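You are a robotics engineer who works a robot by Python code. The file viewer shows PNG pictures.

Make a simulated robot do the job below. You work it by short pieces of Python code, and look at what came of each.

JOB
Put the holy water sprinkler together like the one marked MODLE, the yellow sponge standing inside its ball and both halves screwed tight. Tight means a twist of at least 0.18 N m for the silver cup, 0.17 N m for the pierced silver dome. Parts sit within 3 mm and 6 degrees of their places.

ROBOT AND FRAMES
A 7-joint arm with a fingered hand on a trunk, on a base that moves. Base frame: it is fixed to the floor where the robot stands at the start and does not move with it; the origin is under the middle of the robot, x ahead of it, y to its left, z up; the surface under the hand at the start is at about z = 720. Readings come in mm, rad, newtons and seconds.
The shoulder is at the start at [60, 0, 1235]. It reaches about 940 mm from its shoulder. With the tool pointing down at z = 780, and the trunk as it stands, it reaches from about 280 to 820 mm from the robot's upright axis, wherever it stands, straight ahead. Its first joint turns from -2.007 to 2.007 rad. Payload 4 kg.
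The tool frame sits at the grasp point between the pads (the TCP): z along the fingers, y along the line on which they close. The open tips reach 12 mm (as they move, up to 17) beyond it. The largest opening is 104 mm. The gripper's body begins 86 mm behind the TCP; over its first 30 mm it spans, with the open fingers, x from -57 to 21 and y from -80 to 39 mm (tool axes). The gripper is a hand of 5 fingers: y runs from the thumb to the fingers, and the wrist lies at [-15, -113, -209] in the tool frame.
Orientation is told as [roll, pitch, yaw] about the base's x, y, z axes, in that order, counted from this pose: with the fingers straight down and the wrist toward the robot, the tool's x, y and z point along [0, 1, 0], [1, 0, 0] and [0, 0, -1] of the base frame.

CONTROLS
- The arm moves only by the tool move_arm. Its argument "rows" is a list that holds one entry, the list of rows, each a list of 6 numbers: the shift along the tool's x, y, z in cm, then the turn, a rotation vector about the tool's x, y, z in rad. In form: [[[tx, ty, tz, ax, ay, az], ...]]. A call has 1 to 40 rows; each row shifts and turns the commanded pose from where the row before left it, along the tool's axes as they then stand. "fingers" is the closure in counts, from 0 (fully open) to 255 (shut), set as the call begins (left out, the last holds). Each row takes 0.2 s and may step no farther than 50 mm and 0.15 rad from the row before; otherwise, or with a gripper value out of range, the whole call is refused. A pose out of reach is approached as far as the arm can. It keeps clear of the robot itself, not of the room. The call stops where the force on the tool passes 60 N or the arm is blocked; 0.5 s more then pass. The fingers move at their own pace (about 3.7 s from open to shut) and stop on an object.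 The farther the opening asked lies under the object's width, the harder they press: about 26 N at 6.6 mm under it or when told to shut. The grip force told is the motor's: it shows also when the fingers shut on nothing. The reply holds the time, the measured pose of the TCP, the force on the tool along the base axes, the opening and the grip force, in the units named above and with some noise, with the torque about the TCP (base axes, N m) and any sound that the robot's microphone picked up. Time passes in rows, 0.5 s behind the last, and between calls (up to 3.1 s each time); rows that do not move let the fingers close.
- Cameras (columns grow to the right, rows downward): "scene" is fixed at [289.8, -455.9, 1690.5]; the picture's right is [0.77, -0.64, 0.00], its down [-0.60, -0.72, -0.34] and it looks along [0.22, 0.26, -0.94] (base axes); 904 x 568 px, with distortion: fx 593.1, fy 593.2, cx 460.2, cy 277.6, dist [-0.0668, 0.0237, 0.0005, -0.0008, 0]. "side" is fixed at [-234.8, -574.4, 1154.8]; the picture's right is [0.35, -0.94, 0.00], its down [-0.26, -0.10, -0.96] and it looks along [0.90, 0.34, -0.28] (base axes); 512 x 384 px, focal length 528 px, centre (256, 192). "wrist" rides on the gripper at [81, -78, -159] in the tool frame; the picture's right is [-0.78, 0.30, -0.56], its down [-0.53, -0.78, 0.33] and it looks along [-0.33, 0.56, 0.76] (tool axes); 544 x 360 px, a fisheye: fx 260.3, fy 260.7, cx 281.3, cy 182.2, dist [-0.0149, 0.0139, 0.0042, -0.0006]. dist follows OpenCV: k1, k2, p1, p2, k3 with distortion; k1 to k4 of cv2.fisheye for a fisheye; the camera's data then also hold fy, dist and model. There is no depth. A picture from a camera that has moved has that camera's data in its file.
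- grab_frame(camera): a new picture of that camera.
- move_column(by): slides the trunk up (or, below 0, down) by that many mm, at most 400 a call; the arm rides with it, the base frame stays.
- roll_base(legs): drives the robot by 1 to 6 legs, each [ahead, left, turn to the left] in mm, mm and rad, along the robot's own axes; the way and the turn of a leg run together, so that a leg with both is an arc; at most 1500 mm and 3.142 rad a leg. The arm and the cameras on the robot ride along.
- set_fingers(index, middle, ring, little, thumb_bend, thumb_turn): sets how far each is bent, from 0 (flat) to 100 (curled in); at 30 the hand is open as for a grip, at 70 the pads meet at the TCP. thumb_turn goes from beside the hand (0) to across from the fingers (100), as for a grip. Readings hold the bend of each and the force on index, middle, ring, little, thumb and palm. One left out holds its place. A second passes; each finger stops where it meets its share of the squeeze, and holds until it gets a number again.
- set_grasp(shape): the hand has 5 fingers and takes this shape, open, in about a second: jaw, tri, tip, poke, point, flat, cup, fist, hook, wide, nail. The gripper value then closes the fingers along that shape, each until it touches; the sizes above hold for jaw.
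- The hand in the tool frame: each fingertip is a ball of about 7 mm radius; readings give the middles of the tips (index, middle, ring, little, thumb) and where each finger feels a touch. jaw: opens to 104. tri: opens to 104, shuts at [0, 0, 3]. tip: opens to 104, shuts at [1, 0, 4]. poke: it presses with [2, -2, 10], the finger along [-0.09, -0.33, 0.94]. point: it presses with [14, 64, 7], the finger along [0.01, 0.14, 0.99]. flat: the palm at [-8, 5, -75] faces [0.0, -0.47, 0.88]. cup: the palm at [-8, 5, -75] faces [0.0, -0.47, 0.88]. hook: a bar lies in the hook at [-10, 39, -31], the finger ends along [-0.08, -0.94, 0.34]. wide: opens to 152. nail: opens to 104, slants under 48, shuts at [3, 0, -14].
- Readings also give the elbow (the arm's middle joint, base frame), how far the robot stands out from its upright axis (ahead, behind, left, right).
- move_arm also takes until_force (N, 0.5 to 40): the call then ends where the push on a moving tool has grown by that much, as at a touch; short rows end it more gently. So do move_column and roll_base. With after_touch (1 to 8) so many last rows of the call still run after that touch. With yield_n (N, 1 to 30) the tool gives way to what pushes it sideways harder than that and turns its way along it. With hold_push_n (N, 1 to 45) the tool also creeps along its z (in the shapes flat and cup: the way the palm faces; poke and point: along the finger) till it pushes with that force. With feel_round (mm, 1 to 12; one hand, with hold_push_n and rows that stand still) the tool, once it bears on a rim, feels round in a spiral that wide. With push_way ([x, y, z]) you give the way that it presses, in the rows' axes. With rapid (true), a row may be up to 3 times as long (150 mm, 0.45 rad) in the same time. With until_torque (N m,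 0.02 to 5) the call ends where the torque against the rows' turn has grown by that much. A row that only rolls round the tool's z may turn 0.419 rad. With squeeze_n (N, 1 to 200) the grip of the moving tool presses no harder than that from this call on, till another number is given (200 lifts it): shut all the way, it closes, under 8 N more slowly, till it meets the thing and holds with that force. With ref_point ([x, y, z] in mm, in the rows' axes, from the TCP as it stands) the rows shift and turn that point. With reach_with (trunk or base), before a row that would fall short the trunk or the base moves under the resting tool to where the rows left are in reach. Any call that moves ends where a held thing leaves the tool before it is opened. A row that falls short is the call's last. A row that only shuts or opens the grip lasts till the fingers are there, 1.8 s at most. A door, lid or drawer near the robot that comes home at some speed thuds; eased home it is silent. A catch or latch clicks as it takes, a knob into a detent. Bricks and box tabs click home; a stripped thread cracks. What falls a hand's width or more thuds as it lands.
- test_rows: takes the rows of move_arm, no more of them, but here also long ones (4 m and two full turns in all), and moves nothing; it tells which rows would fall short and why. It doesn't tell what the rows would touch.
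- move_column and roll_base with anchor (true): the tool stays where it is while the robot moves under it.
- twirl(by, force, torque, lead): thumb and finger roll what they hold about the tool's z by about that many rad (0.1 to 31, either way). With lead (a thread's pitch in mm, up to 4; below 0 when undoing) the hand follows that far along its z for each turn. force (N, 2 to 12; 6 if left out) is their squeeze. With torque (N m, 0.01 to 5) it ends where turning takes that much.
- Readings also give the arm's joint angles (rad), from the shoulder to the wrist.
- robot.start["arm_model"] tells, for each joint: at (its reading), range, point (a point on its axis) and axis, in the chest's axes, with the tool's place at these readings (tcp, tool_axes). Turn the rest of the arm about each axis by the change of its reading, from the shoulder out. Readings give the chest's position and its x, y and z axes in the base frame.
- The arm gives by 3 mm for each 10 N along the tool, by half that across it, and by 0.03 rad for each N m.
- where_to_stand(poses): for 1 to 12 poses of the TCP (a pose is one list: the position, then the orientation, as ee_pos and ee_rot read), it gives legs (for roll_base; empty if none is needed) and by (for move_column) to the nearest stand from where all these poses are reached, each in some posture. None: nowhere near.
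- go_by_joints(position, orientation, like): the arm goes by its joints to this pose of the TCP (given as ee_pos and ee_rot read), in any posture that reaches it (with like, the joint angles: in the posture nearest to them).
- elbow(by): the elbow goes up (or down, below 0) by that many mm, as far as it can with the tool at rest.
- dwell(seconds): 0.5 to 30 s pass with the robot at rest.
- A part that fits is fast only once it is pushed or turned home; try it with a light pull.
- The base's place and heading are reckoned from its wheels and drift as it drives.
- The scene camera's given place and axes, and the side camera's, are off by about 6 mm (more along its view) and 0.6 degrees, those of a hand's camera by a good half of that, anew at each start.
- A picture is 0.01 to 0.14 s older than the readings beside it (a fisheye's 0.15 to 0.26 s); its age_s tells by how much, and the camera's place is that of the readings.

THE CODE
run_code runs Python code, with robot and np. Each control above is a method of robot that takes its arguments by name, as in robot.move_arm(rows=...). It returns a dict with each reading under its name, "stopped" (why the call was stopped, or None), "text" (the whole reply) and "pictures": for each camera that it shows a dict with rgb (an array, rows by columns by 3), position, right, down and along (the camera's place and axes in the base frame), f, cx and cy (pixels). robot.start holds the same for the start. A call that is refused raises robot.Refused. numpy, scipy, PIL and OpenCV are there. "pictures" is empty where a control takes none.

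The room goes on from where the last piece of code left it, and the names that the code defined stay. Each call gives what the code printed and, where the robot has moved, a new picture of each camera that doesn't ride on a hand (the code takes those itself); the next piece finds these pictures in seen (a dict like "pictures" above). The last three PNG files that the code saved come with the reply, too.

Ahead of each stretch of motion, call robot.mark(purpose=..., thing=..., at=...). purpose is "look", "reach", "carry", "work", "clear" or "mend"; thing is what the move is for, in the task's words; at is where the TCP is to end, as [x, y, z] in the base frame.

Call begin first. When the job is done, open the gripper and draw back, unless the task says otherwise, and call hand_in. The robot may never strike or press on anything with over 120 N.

Request:
begin()

```text
The code runs in /workdir/runs/start0.
time: 0.0
ee_pos: [246.2, -371.4, 1008.2]
ee_rot: [-0.001, 0.0, 0.0]
force: [-0.7, 0.0, 0.7]
moment: [0.01, 0.02, -0.03]
opening: 103.8
grip_force: 0.1
shape: jaw
bend: [30.0, 30.0, 30.0, 30.0, 30.0, 97.0]
finger forces: [0.0, 0.0, 0.0, 0.0, 0.0, 0.0]
fingertips: [[6.4, 58.2, 3.3], [-11.4, 58.5, 4.2], [-27.3, 58.4, -0.2], [-42.3, 56.9, -18.6], [0.4, -59.5, 1.7]]
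joint angles: [0.604, 0.977, -1.019, 1.95, -1.529, -1.37, 0.702]
elbow: [299.8, -166.3, 1429.9]
trunk travel left (down, up): [-815.0, 175.0]
robot x, y, heading: [-1.5, -2.5, 0.002]
stands out: [384.0, 276.0, 276.0, 441.0]
chest position: [1.2, -0.7, 1234.9]
chest axes: [[1.0, 0.0, -0.0009], [0.0, 1.0, 0.0007], [0.0009, -0.0007, 1.0]]
at 0 s; pictures: scene, side
```

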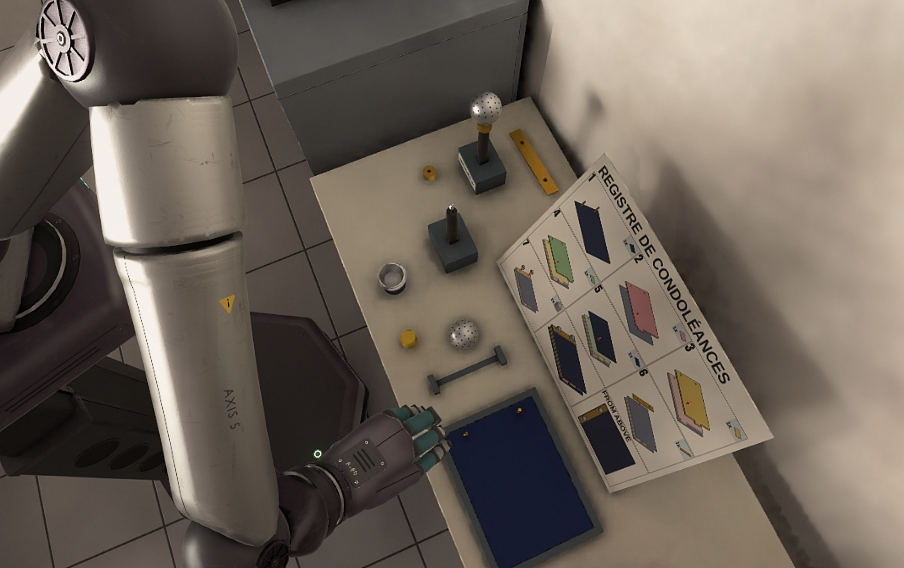

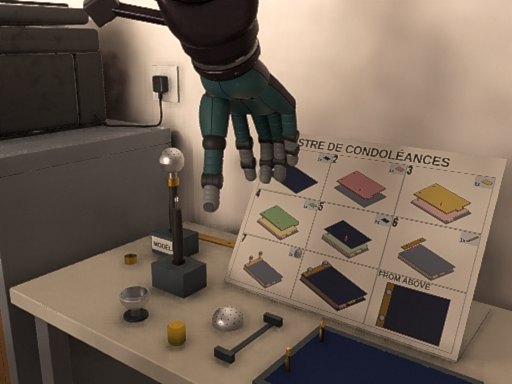

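```python
from PIL import Image
import cv2
print(robot.start.keys())
P=robot.start['pictures']
for k,v in P.items():
    print(k,{a:b for a,b in v.items() if a!='rgb'})
print(robot.start['arm_model'])
def crop(p,box,s,name):
    im=Image.fromarray(p['rgb'] if isinstance(p,dict) else p).crop(box)
    im=im.resize((int(im.width*s),int(im.height*s)),Image.BICUBIC); im.save(name)
crop(P['scene'],(360,80,560,400),4,'a.png')
crop(P['side'],(100,130,300,370),5,'b.png')
w=robot.grab_frame(camera='wrist')
print(w['text']); print({a:b for a,b in w['pictures']['wrist'].items() if a!='rgb'})
crop(w['pictures']['wrist'],(0,0,544,360),2,'c.png')
```

```text
dict_keys(['stopped', 'text', 'time', 'ee_pos', 'ee_rot', 'force', 'moment', 'opening', 'grip_force', 'shape', 'bend', 'finger forces', 'fingertips', 'joint angles', 'elbow', 'trunk travel left (down, up)', 'robot x, y, heading', 'stands out', 'chest position', 'chest axes', 'pictures', 'arm_model'])
scene {'position': array([ 289.8, -455.9, 1690.5]), 'right': array([ 0.771 , -0.6368,  0.    ]), 'down': array([-0.5985, -0.7246, -0.3417]), 'along': array([ 0.2176,  0.2634, -0.9398]), 'f': 593.1, 'cx': 460.2, 'cy': 277.6, 'fy': 593.2, 'dist': array([-0.0668,  0.0237,  0.0005, -0.0008,  0.    ]), 'model': 'radial', 'age_s': 0.119}
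wrist {'position': array([ 168.9, -291.2, 1166.2]), 'right': array([ 0.2958, -0.7773,  0.5553]), 'down': array([-0.7766, -0.5342, -0.3342]), 'along': array([ 0.5564, -0.3324, -0.7616]), 'f': 260.3, 'cx': 281.3, 'cy': 182.2, 'fy': 260.7, 'dist': array([-0.0149,  0.0139,  0.0042, -0.0006]), 'model': 'fisheye', 'age_s': 0.221}
side {'position': array([-234.8, -574.4, 1154.8]), 'right': array([ 0.3532, -0.9355,  0.    ]), 'down': array([-0.2601, -0.0982, -0.9606]), 'along': array([ 0.8986,  0.3393, -0.2781]), 'f': 527.5, 'cx': 256.0, 'cy': 192.0, 'age_s': 0.113}
{'at': [0.60406, 0.97791, -1.0191, 1.94901, -1.52838, -1.36973, 0.70127], 'range': [[-1.95477, 1.95477], [-0.31416, 2.70526], [-2.56563, 2.56563], [0.03491, 2.6529], [-2.86234, 2.86234], [-2.00713, 2.00713], [-3.00197, 3.00197]], 'point': [[58.9, 0.8, -99.8], [58.8, 0.9, 0.2], [130.5, -48.6, 58.9], [297.6, -163.9, 196.1], [244.1, -234.7, 127.7], [130.6, -385.2, -17.5], [172.8, -385.3, -73.4]], 'axis': [[0.0009, -0.0007, -1.0], [0.568, 0.823, 0.0], [0.6821, -0.4707, 0.5597], [0.69, 0.1606, -0.7058], [-0.4771, -0.6324, -0.6103], [-0.5146, 0.7639, -0.3893], [0.6028, -0.0006, -0.7979]], 'slides': [False, False, False, False, False, False, False], 'tcp': [244.3, -370.4, -226.6], 'tool_axes': [[0.0002, 1.0, -0.0006], [1.0, -0.0002, 0.0012], [0.0012, -0.0006, -1.0]]}
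taken
{'position': array([ 168.9, -291.2, 1166.2]), 'right': array([ 0.2958, -0.7773,  0.5553]), 'down': array([-0.7766, -0.5342, -0.3342]), 'along': array([ 0.5564, -0.3324, -0.7616]), 'f': 260.3, 'cx': 281.3, 'cy': 182.2, 'fy': 260.7, 'dist': array([-0.0149,  0.0139,  0.0042, -0.0006]), 'model': 'fisheye', 'age_s': 0.221}
at 0 s; pictures: a.png, b.png, c.png
```

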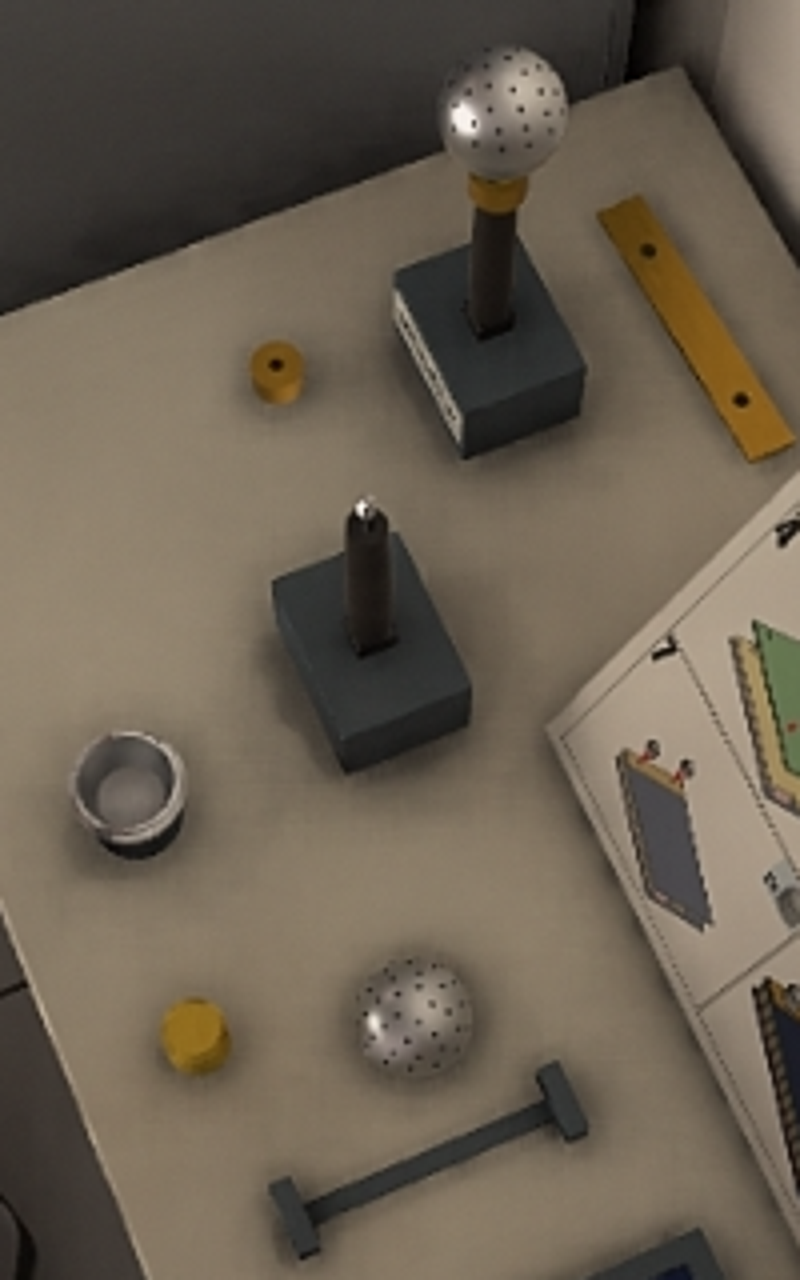

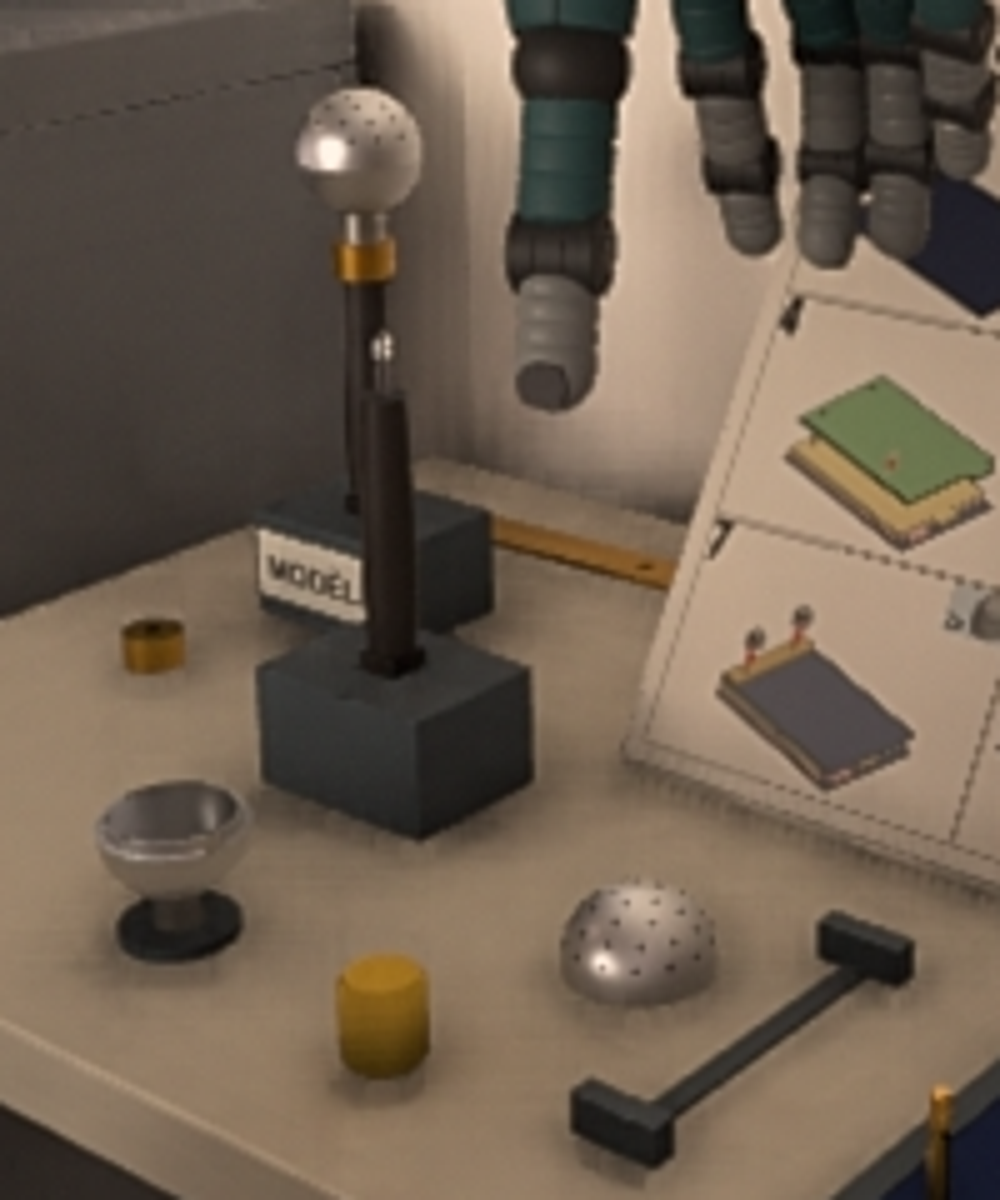

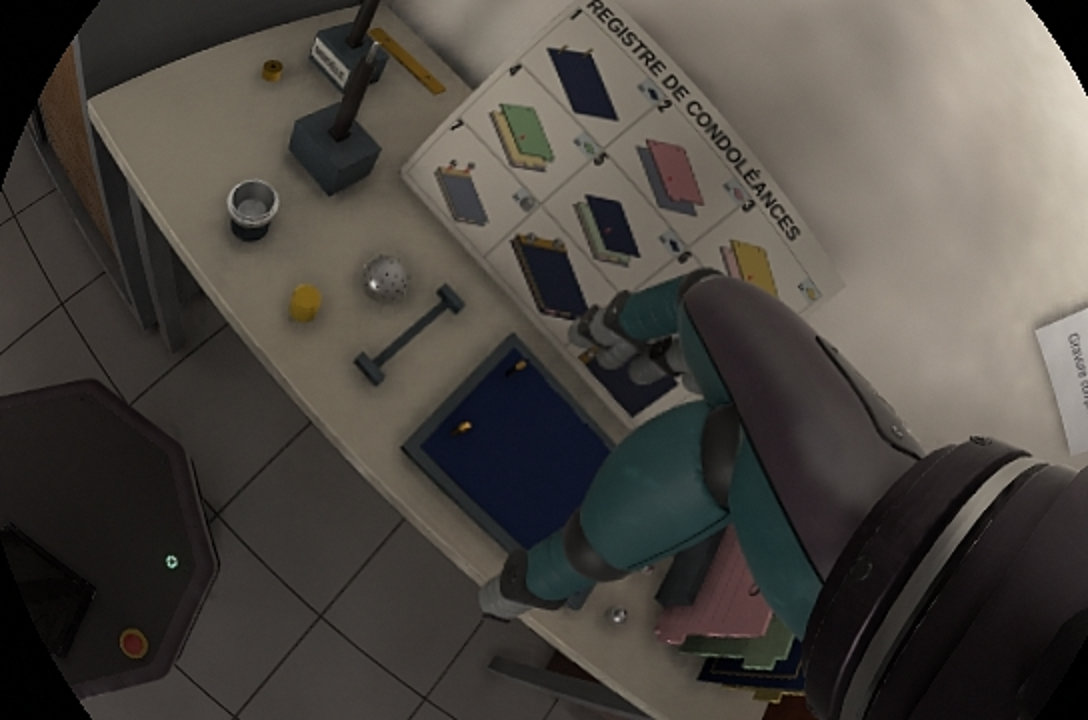

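```python
from scipy.spatial.transform import Rotation as Rot
from scipy.optimize import least_squares
np.set_printoptions(precision=2,suppress=True,linewidth=160)
def avg(cam,n=8):
    ps=[robot.grab_frame(camera=cam)['pictures'][cam] for _ in range(n)]
    p=dict(ps[-1]); p['rgbf']=np.mean([q['rgb'].astype(float) for q in ps],0); p['rgb']=np.clip(p['rgbf']+.5,0,255).astype(np.uint8)
    for k in('position','right','down','along'): p[k]=np.mean([q[k] for q in ps],0)
    return p
def camR(p):
    M=np.array([p['right'],p['down'],p['along']]); u,s,vt=np.linalg.svd(M); return u@vt
def proj(p,X):
    X=np.atleast_2d(np.array(X,float)); c=(X-p['position'])@camR(p).T
    fx=p['f']; fy=p.get('fy',fx); d=p.get('dist'); m=p.get('model')
    if m=='fisheye':
        r=np.hypot(c[:,0],c[:,1]); th=np.arctan2(r,c[:,2]); td=th*(1+d[0]*th**2+d[1]*th**4+d[2]*th**6+d[3]*th**8)
        x=c[:,0]/np.maximum(r,1e-9)*td; y=c[:,1]/np.maximum(r,1e-9)*td
    else:
        x=c[:,0]/c[:,2]; y=c[:,1]/c[:,2]
        if d is not None:
            r2=x*x+y*y; k=1+d[0]*r2+d[1]*r2**2+d[4]*r2**3
            x,y=x*k+2*d[2]*x*y+d[3]*(r2+2*x*x), y*k+d[2]*(r2+2*y*y)+2*d[3]*x*y
    return np.stack([fx*x+p['cx'],fy*y+p['cy']],1)
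def ray(p,uv):
    fx=p['f']; fy=p.get('fy',fx); K=np.array([[fx,0,p['cx']],[0,fy,p['cy']],[0,0,1]]); a=np.array(uv,float).reshape(1,1,2)
    if p.get('model')=='fisheye': n=cv2.fisheye.undistortPoints(a,K,np.array(p['dist']))[0,0]
    elif p.get('dist') is not None: n=cv2.undistortPoints(a,K,np.array(p['dist']))[0,0]
    else: n=[(uv[0]-p['cx'])/fx,(uv[1]-p['cy'])/fy]
    v=camR(p).T@np.array([n[0],n[1],1]); return v/np.linalg.norm(v)
def onz(p,uv,z):
    v=ray(p,uv); return p['position']+v*(z-p['position'][2])/v[2]
def tri(obs):
    A=np.zeros((3,3));b=np.zeros(3)
    for p,uv in obs:
        v=ray(p,uv); M=np.eye(3)-np.outer(v,v); A+=M; b+=M@p['position']
    X=np.linalg.solve(A,b); return X,[ (proj(p,X)[0]-uv).round(1) for p,uv in obs]
from PIL import ImageDraw
def zoom(p,box,s,name=None,gam=0.7,pts=None,step=10,lines=None):
    a=p['rgbf'] if 'rgbf' in p else p['rgb'].astype(float)
    x0,y0,x1,y1=box; a=a[y0:y1,x0:x1]
    a=cv2.resize(a,None,fx=s,fy=s,interpolation=cv2.INTER_CUBIC)
    a=(np.clip(a/255,0,1)**gam*255).astype(np.uint8); im=Image.fromarray(a); d=ImageDraw.Draw(im)
    for x in range((x0//step+1)*step,x1,step):
        X=(x-x0+.5)*s; d.line([X,0,X,8],fill=(0,255,255)); d.text((X-8,9),str(x),fill=(0,255,255))
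        for y in range((y0//step+1)*step,y1,step):
            Y=(y-y0+.5)*s; d.rectangle([X-1,Y-1,X,Y],fill=(0,255,255))
    for y in range((y0//step+1)*step,y1,step):
        Y=(y-y0+.5)*s; d.line([0,Y,8,Y],fill=(0,255,255)); d.text((10,Y-5),str(y),fill=(0,255,255))
    if pts is not None:
        for u,v in pts:
            X=(u-x0+.5)*s;Y=(v-y0+.5)*s; d.ellipse([X-1,Y-1,X+1,Y+1],fill=(255,0,0))
    if name: im.save(name)
    return im
S0=avg('scene',12); D0=avg('side',12); W0=avg('wrist',12)
zoom(S0,(410,85,565,280),6,'a.png')
zoom(D0,(110,140,240,305),7,'b.png')
zoom(W0,(105,0,240,130),8,'c.png')
```

```text
at 0 s; pictures: a.png, b.png, c.png
```

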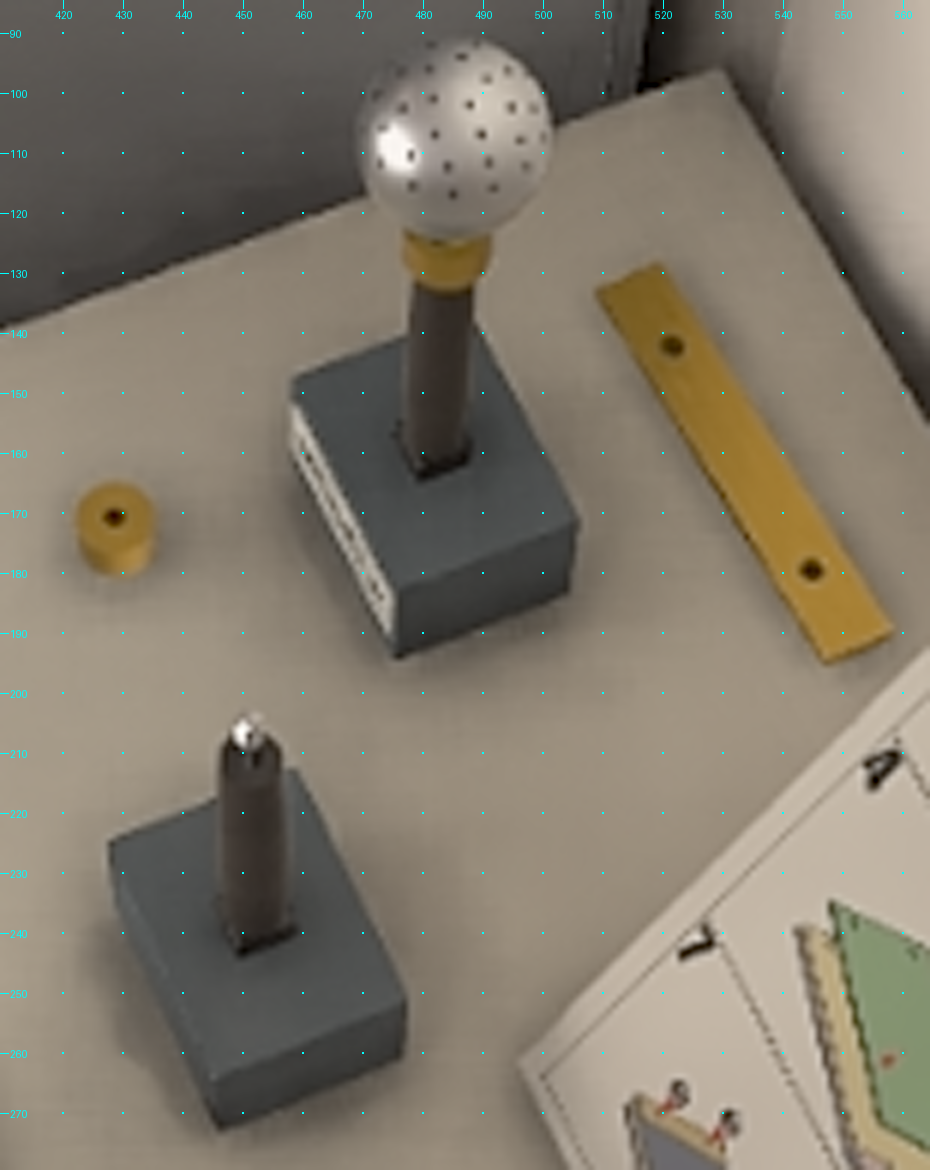

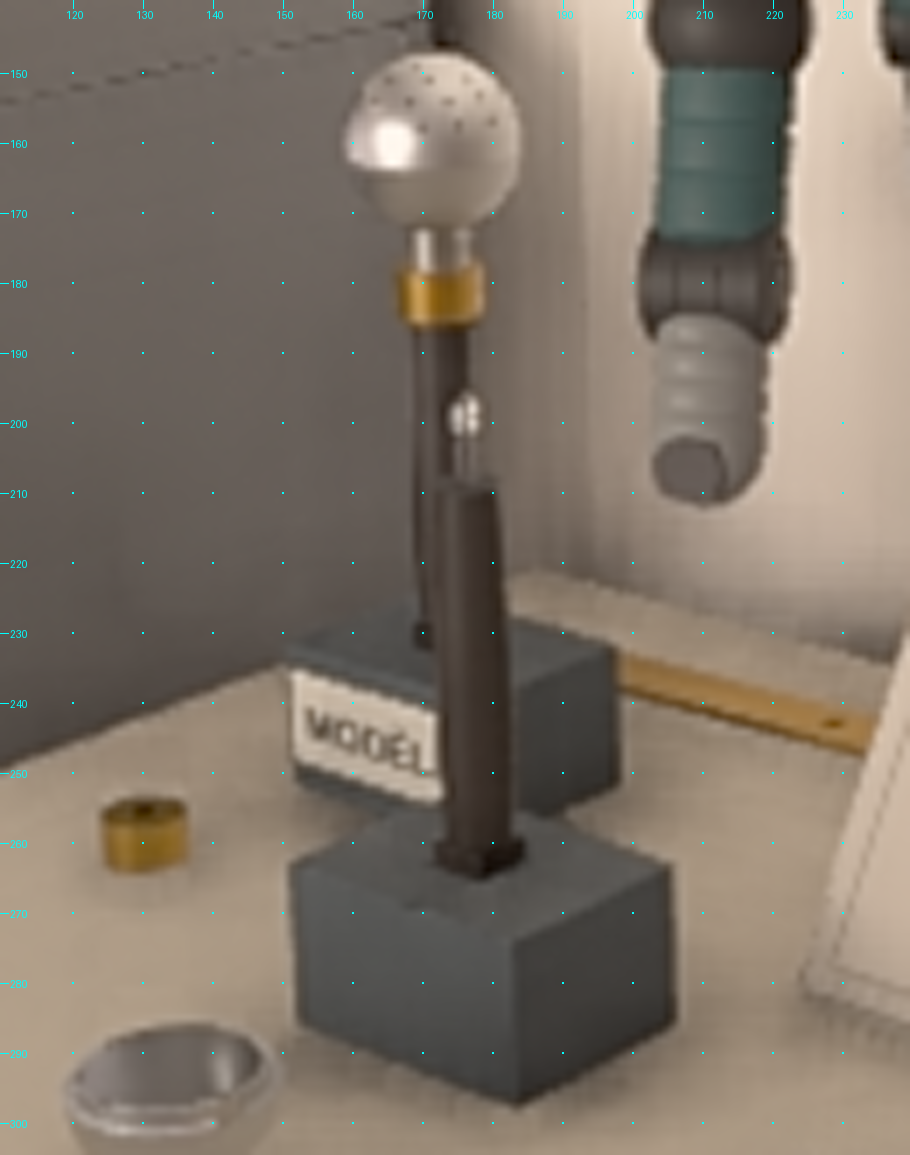

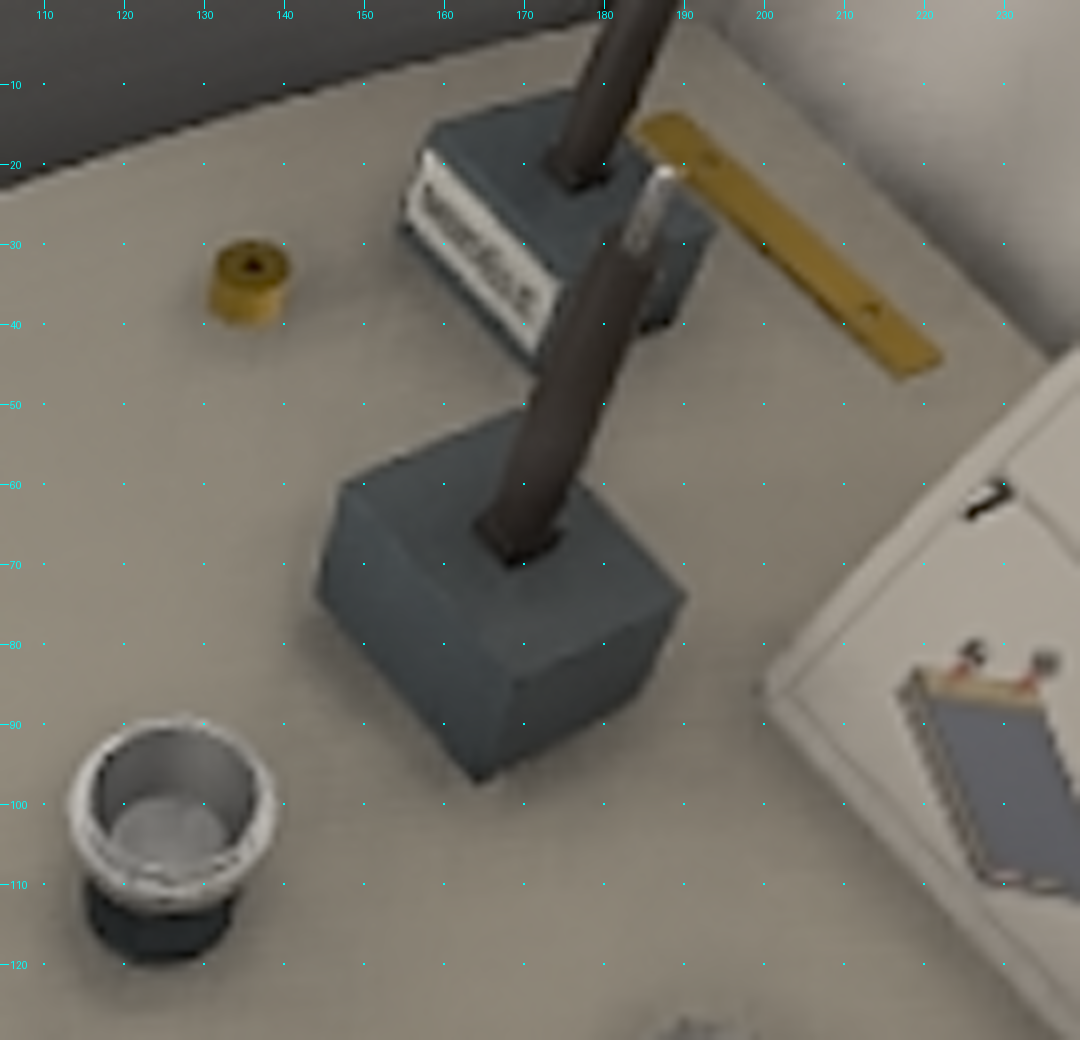

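```python
zoom(S0,(365,250,535,445),6,'a.png')
zoom(D0,(110,275,335,384),6,'b.png')
zoom(W0,(105,85,275,235),7,'c.png')
```

```text
at 0 s; pictures: a.png, b.png, c.png
```

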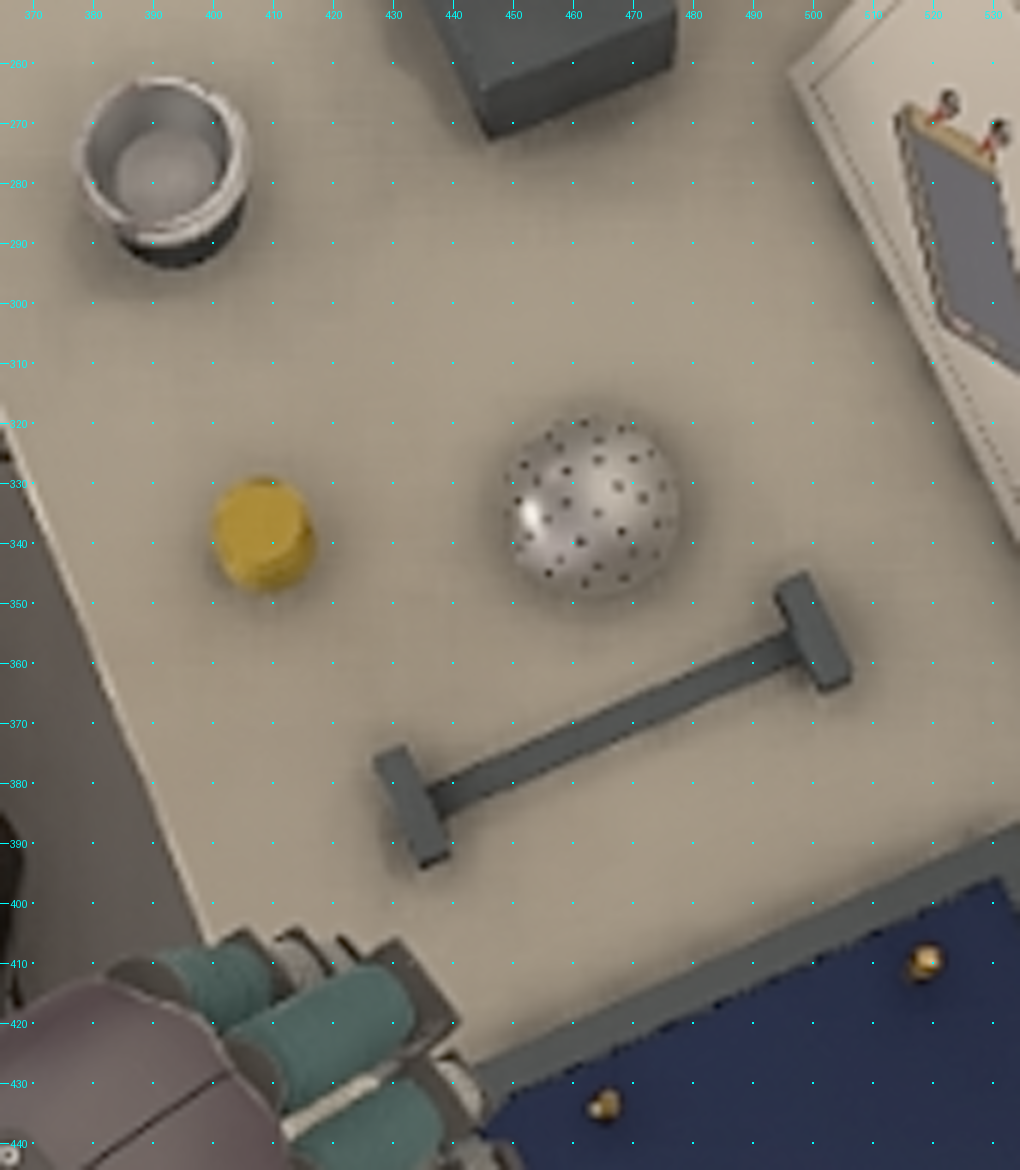

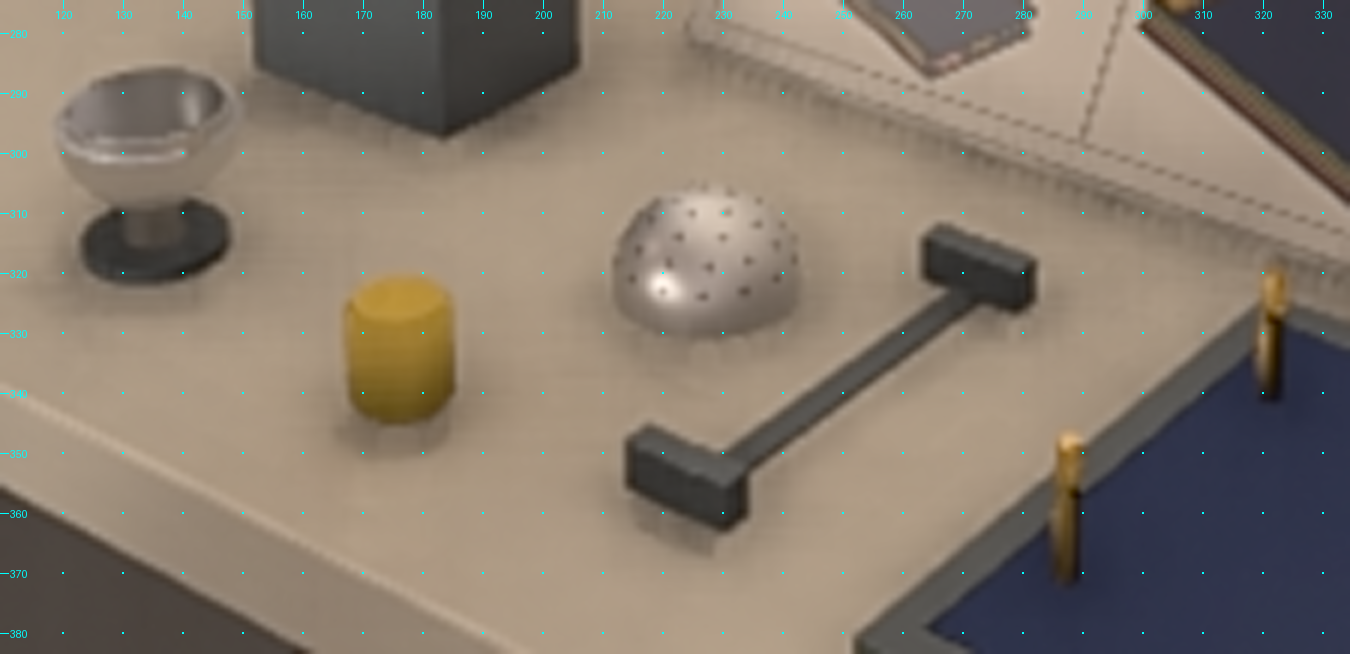

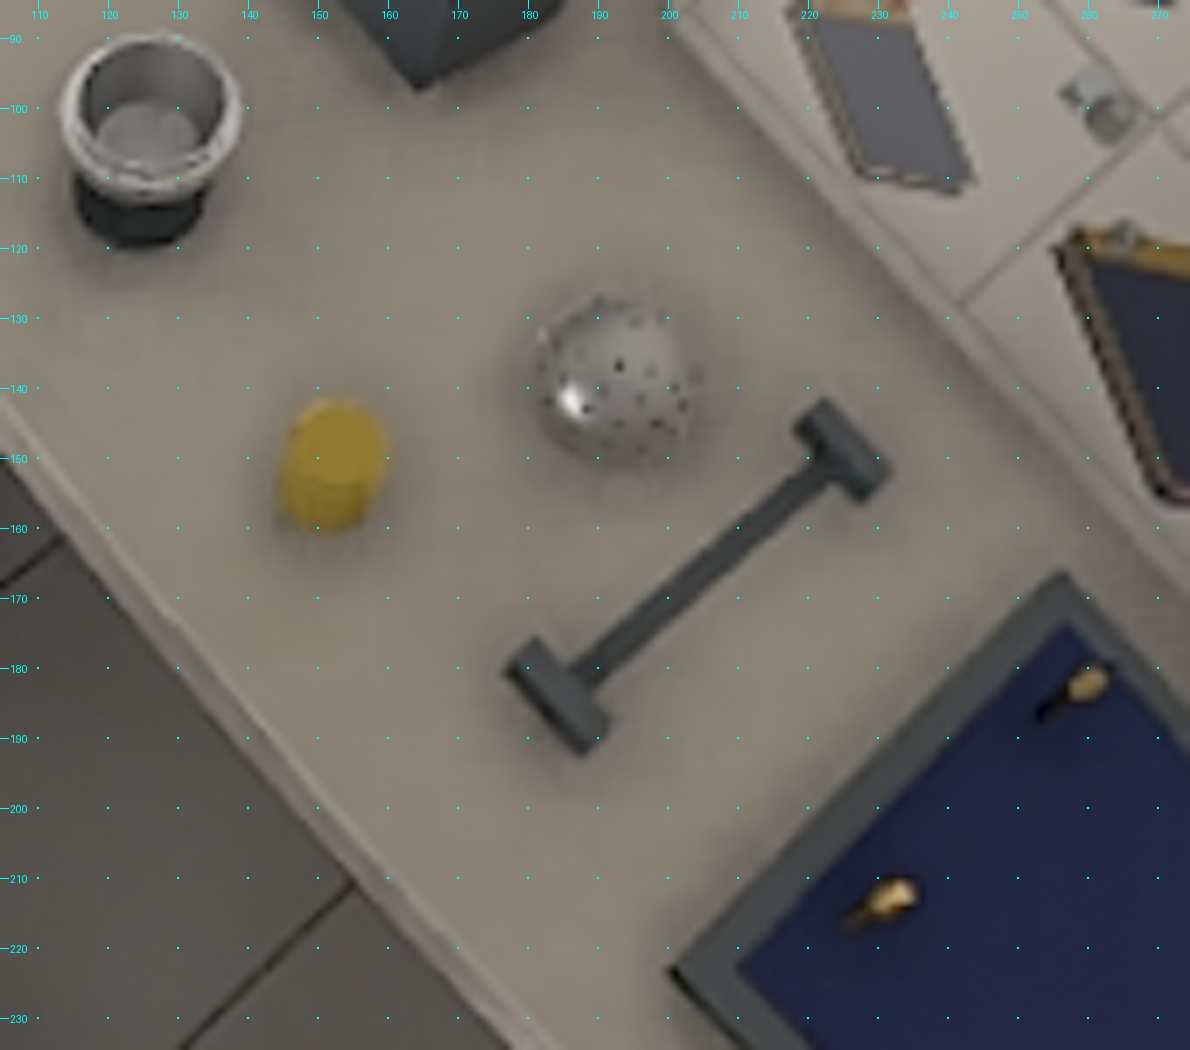

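```python
zoom(S0,(490,145,785,500),3.5,'a.png',step=20)
zoom(D0,(190,120,512,370),4,'b.png',step=20)
zoom(W0,(190,0,440,320),4,'c.png',step=20)
```

```text
at 0 s; pictures: a.png, b.png, c.png
```

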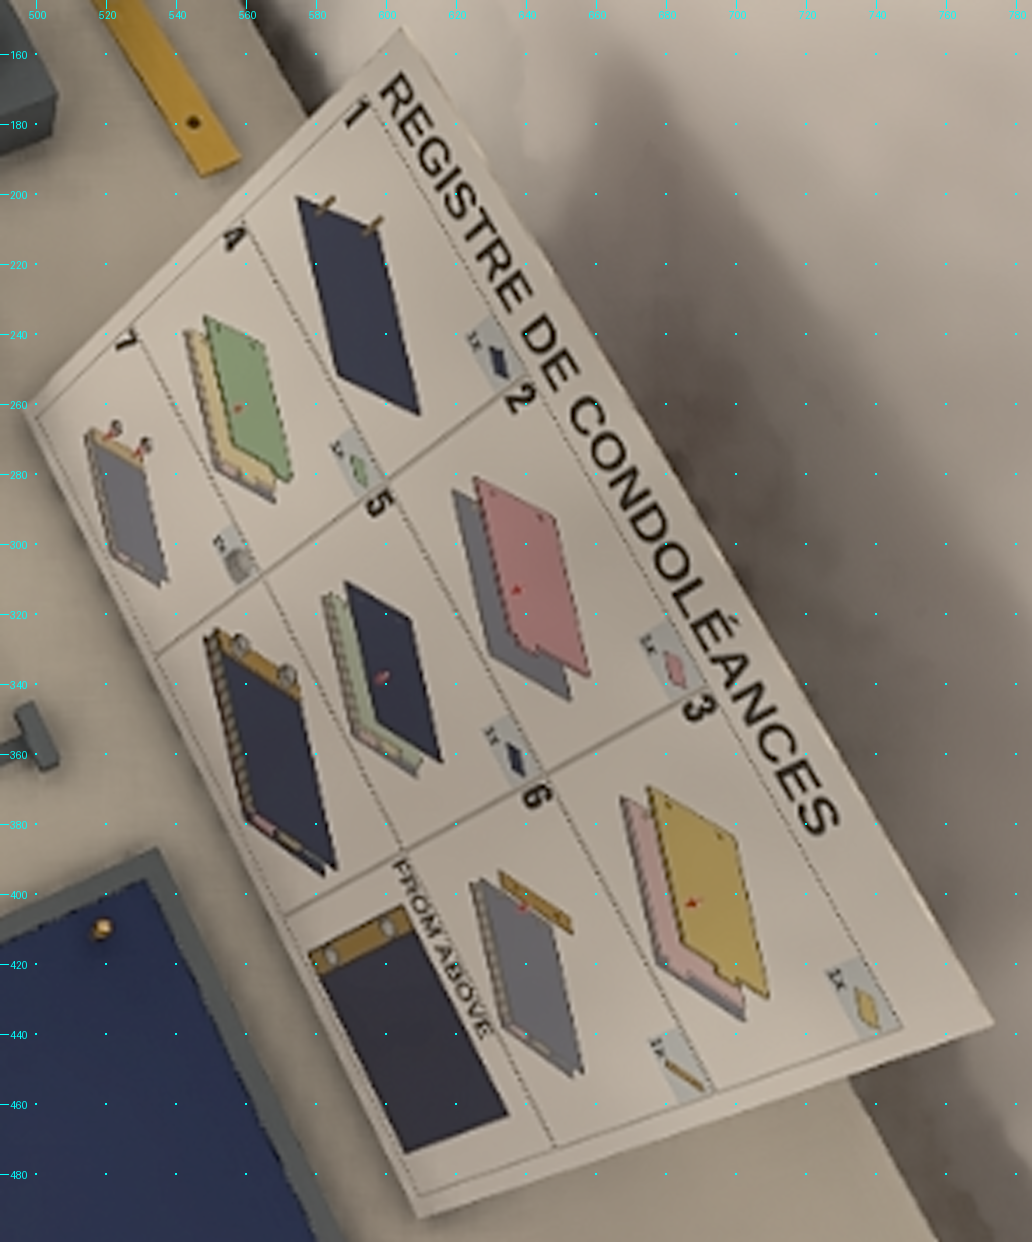

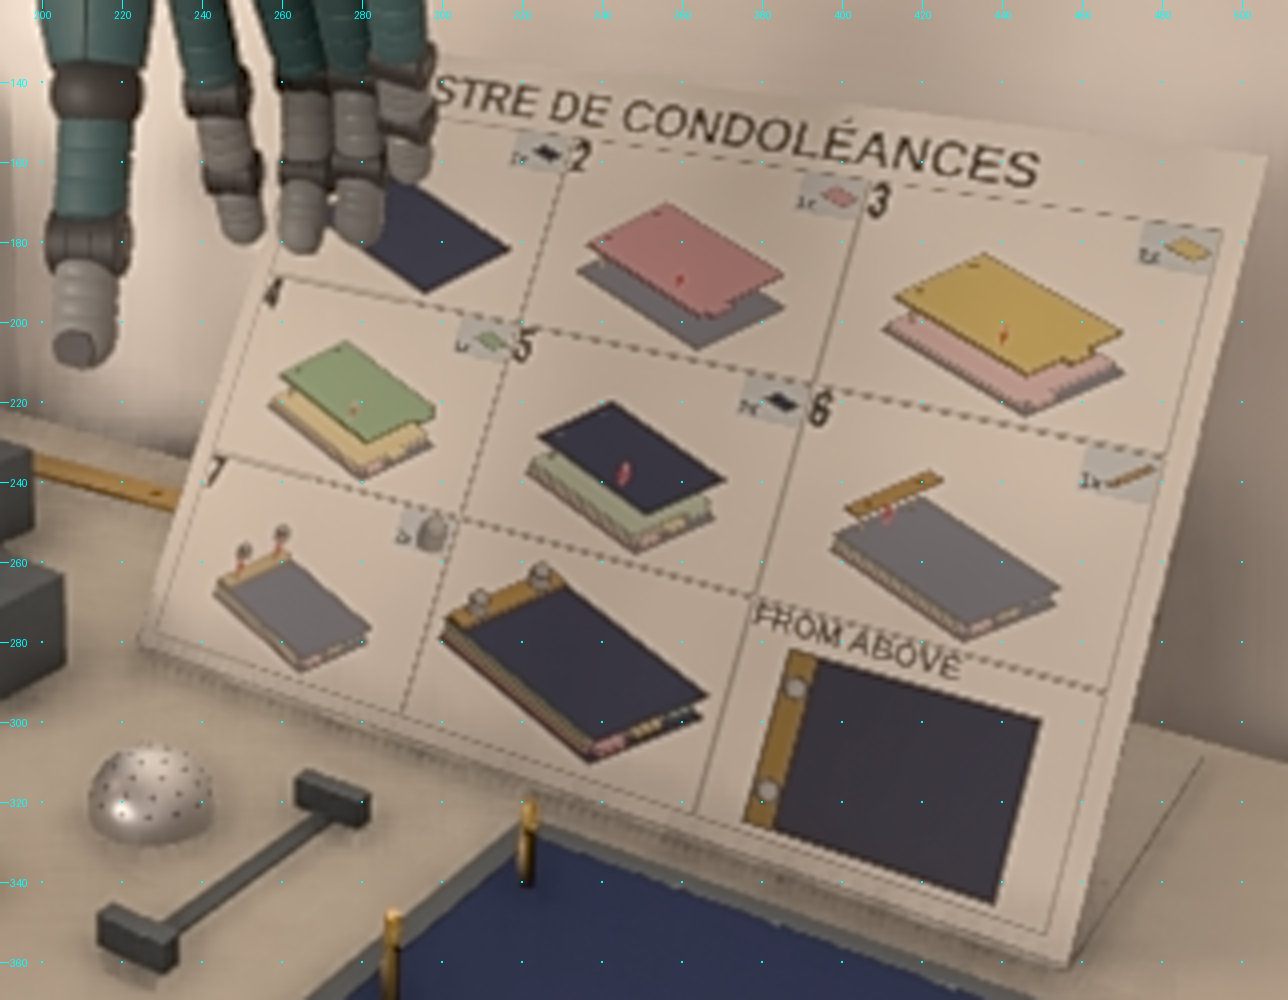

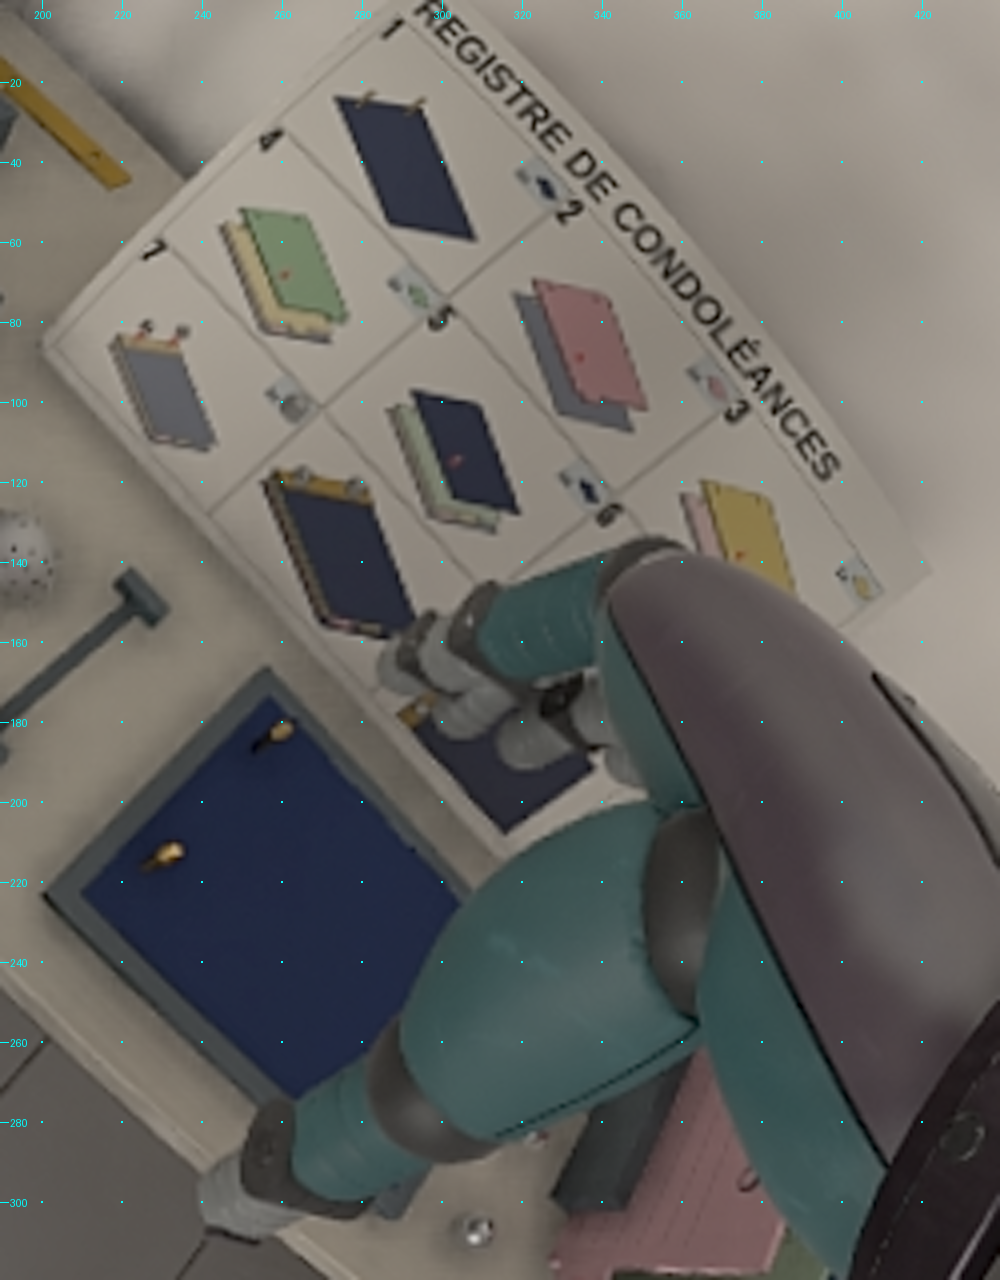

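```python
def Z(x0,y0,s): return lambda X,Y:(x0+X/s-.5,y0+Y/s-.5)
s1,s2,s3=Z(410,85,6),Z(365,250,6),Z(490,145,3.5)
d1,d2,d3=Z(110,140,7),Z(110,275,6),Z(190,120,4)
w1,w2,w3=Z(105,0,8),Z(105,85,7),Z(190,0,4)
views={'S':('scene',S0),'D':('side',D0),'W0':('wrist',W0)}
OB={
'collar':{'S':s1(114,517),'D':d1(144,809),'W0':w1(253,264)},
'st_tl':{'S':s1(107,843),'D':d1(289,866),'W0':w1(341,485)},
'st_tn':{'S':s1(215,1078),'D':d1(514,940),'W0':w1(512,681)},
'st_tr':{'S':s1(408,1001),'D':d1(673,867),'W0':w1(687,595)},
'st_bn':{'S':s1(220,1132),'D':d1(519,1106),'W0':w1(478,785)},
'st_br':{'S':s1(405,1056),'D':d1(677,1020),'W0':w1(640,695)},
'st_bl':{'D':d1(298,1023),'W0':w1(316,595)},
'ball':{'S':s1(455,139),'D':d1(433,142)},
'stud':{'S':s1(249,728),'D':d1(465,398),'W0':w1(666,174)},
'bar1':{'S':s1(672,346),'W0':w1(711,158)},
'bar2':{'S':s1(811,570),'D':d1(834,722),'W0':w1(872,309)},
'm_tl':{'S':s1(290,380),'D':d1(285,652),'W0':w1(433,125)},
'm_tr':{'S':s1(581,517),'D':d1(617,651),'W0':w1(717,225)},
'm_br':{'S':s1(570,591),'D':d1(621,783),'W0':w1(671,325)},
'sponge':{'S':s2(260,523),'D':d2(399,298),'W0':w2(339,441)},
'cup':{'S':s2(161,153),'D':d2(146,107),'W0':w2(153,103)},
'pin1':{'S':s2(604,1103),'D':d2(1070,441),'W0':w2(900,893)},
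'pin2':{'S':s2(928,958),'D':d2(1276,276),'W0':w2(1095,680)},
'tray':{'S':s3(157,848),'W0':w2(1063,569)},
'trayi':{'S':s2(1000,876),'W0':w2(1067,622)},
'p1':{'S':s3(421,417),'D':d3(512,249),'W0':w3(478,242)},
'p2':{'S':s3(339,376),'D':d3(425,294),'W0':w3(389,224)},
'p3':{'S':s3(517,590),'D':d3(680,280),'W0':w3(580,357)},
'p4':{'S':s3(693,903),'D':d3(1003,336),'W0':w3(740,555)},
'p5':{'S':s3(238,408),'D':d3(353,410),'W0':w3(285,274)},
'p6':{'S':s3(382,678),'D':d3(624,474),'W0':w3(456,461)},
'p7':{'S':s3(443,764),'D':d3(727,479),'W0':w3(521,515)},
'p8':{'S':s3(405,1154),'D':d3(994,905),'W0':w3(505,835)},
'p9':{'S':s3(510,1114),'D':d3(1042,719)},
'p10':{'S':s3(995,1022),'D':d3(1268,157),'W0':w3(932,571)},
'p11':{'S':s3(157,655),'D':d3(402,712),'W0':w3(208,513)},
'p12':{'S':s3(498,362),'D':d3(546,153),'W0':w3(546,187)},
'p13':{'S':s3(515,759),'D':d3(782,402),'W0':w3(588,491)},
}
R0=np.array([[0,1,0],[1,0,0],[0,0,-1.]]).T
def toolR(rpy): return Rot.from_euler('xyz',rpy).as_matrix()@R0
def tips(r): return np.array(r['ee_pos'])+np.array(r['fingertips'])@toolR(r['ee_rot']).T
T0=tips(robot.start)
print(proj(D0,T0)); print(proj(W0,T0))
print([d3(*q) for q in [(243,222),(302,230),(360,224),(407,160),(83,338)]])
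for k,o in OB.items(): print(k,*tri([(views[v][1],uv) for v,uv in o.items()]))
```

```text
[[251.2  177.13]
 [266.09 179.24]
 [279.59 176.7 ]
 [292.46 161.83]
 [211.34 205.84]]
[[290.48 168.3 ]
 [305.39 179.57]
 [321.55 187.53]
 [347.34 191.15]
 [249.07 306.24]]
[(250.25, 175.0), (265.0, 177.0), (279.5, 175.5), (291.25, 159.5), (210.25, 204.0)]
collar [598.53   7.12 737.7 ] [array([0.7, 0.7]), array([ 1.9, -0.1]), array([-2. , -0.7])]
st_tl [520.97 -89.42 766.94] [array([0.6, 1. ]), array([ 1.7, -0.1]), array([-1.9, -1. ])]
st_tn [ 498.86 -165.26  768.31] [array([0.5, 1.1]), array([ 1.1, -0.1]), array([-1.4, -0.9])]
st_tr [ 555.5  -181.6   767.63] [array([0.6, 1. ]), array([ 1.4, -0.5]), array([-1.8, -0.7])]
st_bn [ 499.79 -164.99  723.36] [array([0.6, 1. ]), array([ 1.5, -0.4]), array([-1.8, -0.7])]
st_br [ 556.16 -181.23  724.  ] [array([0.6, 1. ]), array([ 1.4, -0.5]), array([-1.7, -0.7])]
st_bl [518.45 -92.3  725.03] [array([ 2.3, -0.5]), array([-1.9, -0. ])]
ball [676.16 -48.8  921.76] [array([-0.3, -0.1]), array([0.2, 0. ])]
stud [ 535.96 -137.79  893.38] [array([0.6, 1.3]), array([1.4, 0.1]), array([-1.8, -1.5])]
bar1 [772.6  -56.08 734.  ] [array([1.3, 1.4]), array([-0.8, -0.8])]
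bar2 [ 754.77 -139.63  728.51] [array([0.8, 1. ]), array([ 1.2, -0.7]), array([-1.7, -0.5])]
m_tl [659.57  -4.27 766.93] [array([0.9, 0.7]), array([ 2. , -0.6]), array([-2.3, -0.5])]
m_tr [695.71 -95.42 766.54] [array([0.7, 1. ]), array([ 1.4, -0.5]), array([-1.8, -0.6])]
m_br [694.31 -96.11 724.2 ] [array([0.6, 1. ]), array([ 1.5, -0.3]), array([-1.6, -0.7])]
sponge [ 376.67 -218.79  749.62] [array([0.8, 0.9]), array([ 1.4, -0.6]), array([-2. , -0.4])]
cup [ 418.58 -121.26  763.5 ] [array([0.5, 0.9]), array([ 2.3, -0.1]), array([-2.4, -0.9])]
pin1 [ 349.19 -398.36  766.69] [array([1. , 1.4]), array([-0.2, -0.9]), array([-1.3, -0.3])]
pin2 [ 435.77 -423.36  765.28] [array([0.6, 1.7]), array([-0. , -0.5]), array([-1. , -0.8])]
tray [ 482.41 -410.48  736.78] [array([0.2, 1.4]), array([-0.4, -1. ])]
trayi [ 468.82 -418.25  735.52] [array([0.2, 1.9]), array([-0.6, -1.4])]
p1 [ 644.23 -359.48  913.73] [array([0.6, 2.2]), array([ 0.6, -0.1]), array([-1.1, -1.6])]
p2 [ 642.04 -320.62  889.63] [array([0.5, 1.6]), array([ 0.5, -0.1]), array([-0.9, -1.2])]
p3 [ 623.19 -435.77  912.77] [array([0.9, 2.2]), array([-0.2, -0.1]), array([-0.7, -1.2])]
p4 [ 587.86 -564.83  912.28] [array([0.8, 2.2]), array([-0.8,  0.2]), array([-0.2, -1. ])]
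p5 [ 619.11 -295.03  839.46] [array([0.8, 1.7]), array([ 0.6, -0.4]), array([-1.3, -1.1])]
p6 [ 582.91 -424.01  839.17] [array([0.7, 1.9]), array([-0. , -0.3]), array([-0.9, -1. ])]
p7 [ 574.7  -466.87  845.57] [array([0.6, 2. ]), array([-0.2, -0.1]), array([-0.7, -1.1])]
p8 [ 477.81 -582.43  734.81] [array([0.9, 1.4]), array([-0.7, -0.7]), array([-0.7, -0.2])]
p9 [ 512.01 -591.41  792.11] [array([1., 1.]), array([-1.4,  0. ])]
p10 [ 610.09 -650.07  983.63] [array([1. , 3.1]), array([-1.2,  0.9]), array([ 0.1, -1.3])]
p11 [ 544.84 -342.31  734.03] [array([0.6, 1.2]), array([ 0.3, -0.4]), array([-0.9, -0.6])]
p12 [ 666.03 -367.29  952.9 ] [array([0.9, 2.1]), array([0.1, 0. ]), array([-0.8, -1.4])]
p13 [ 588.34 -484.13  875.89] [array([1. , 2.2]), array([-0.6, -0.1]), array([-0.5, -1. ])]
at 0 s; pictures: none, as the robot has not moved
```

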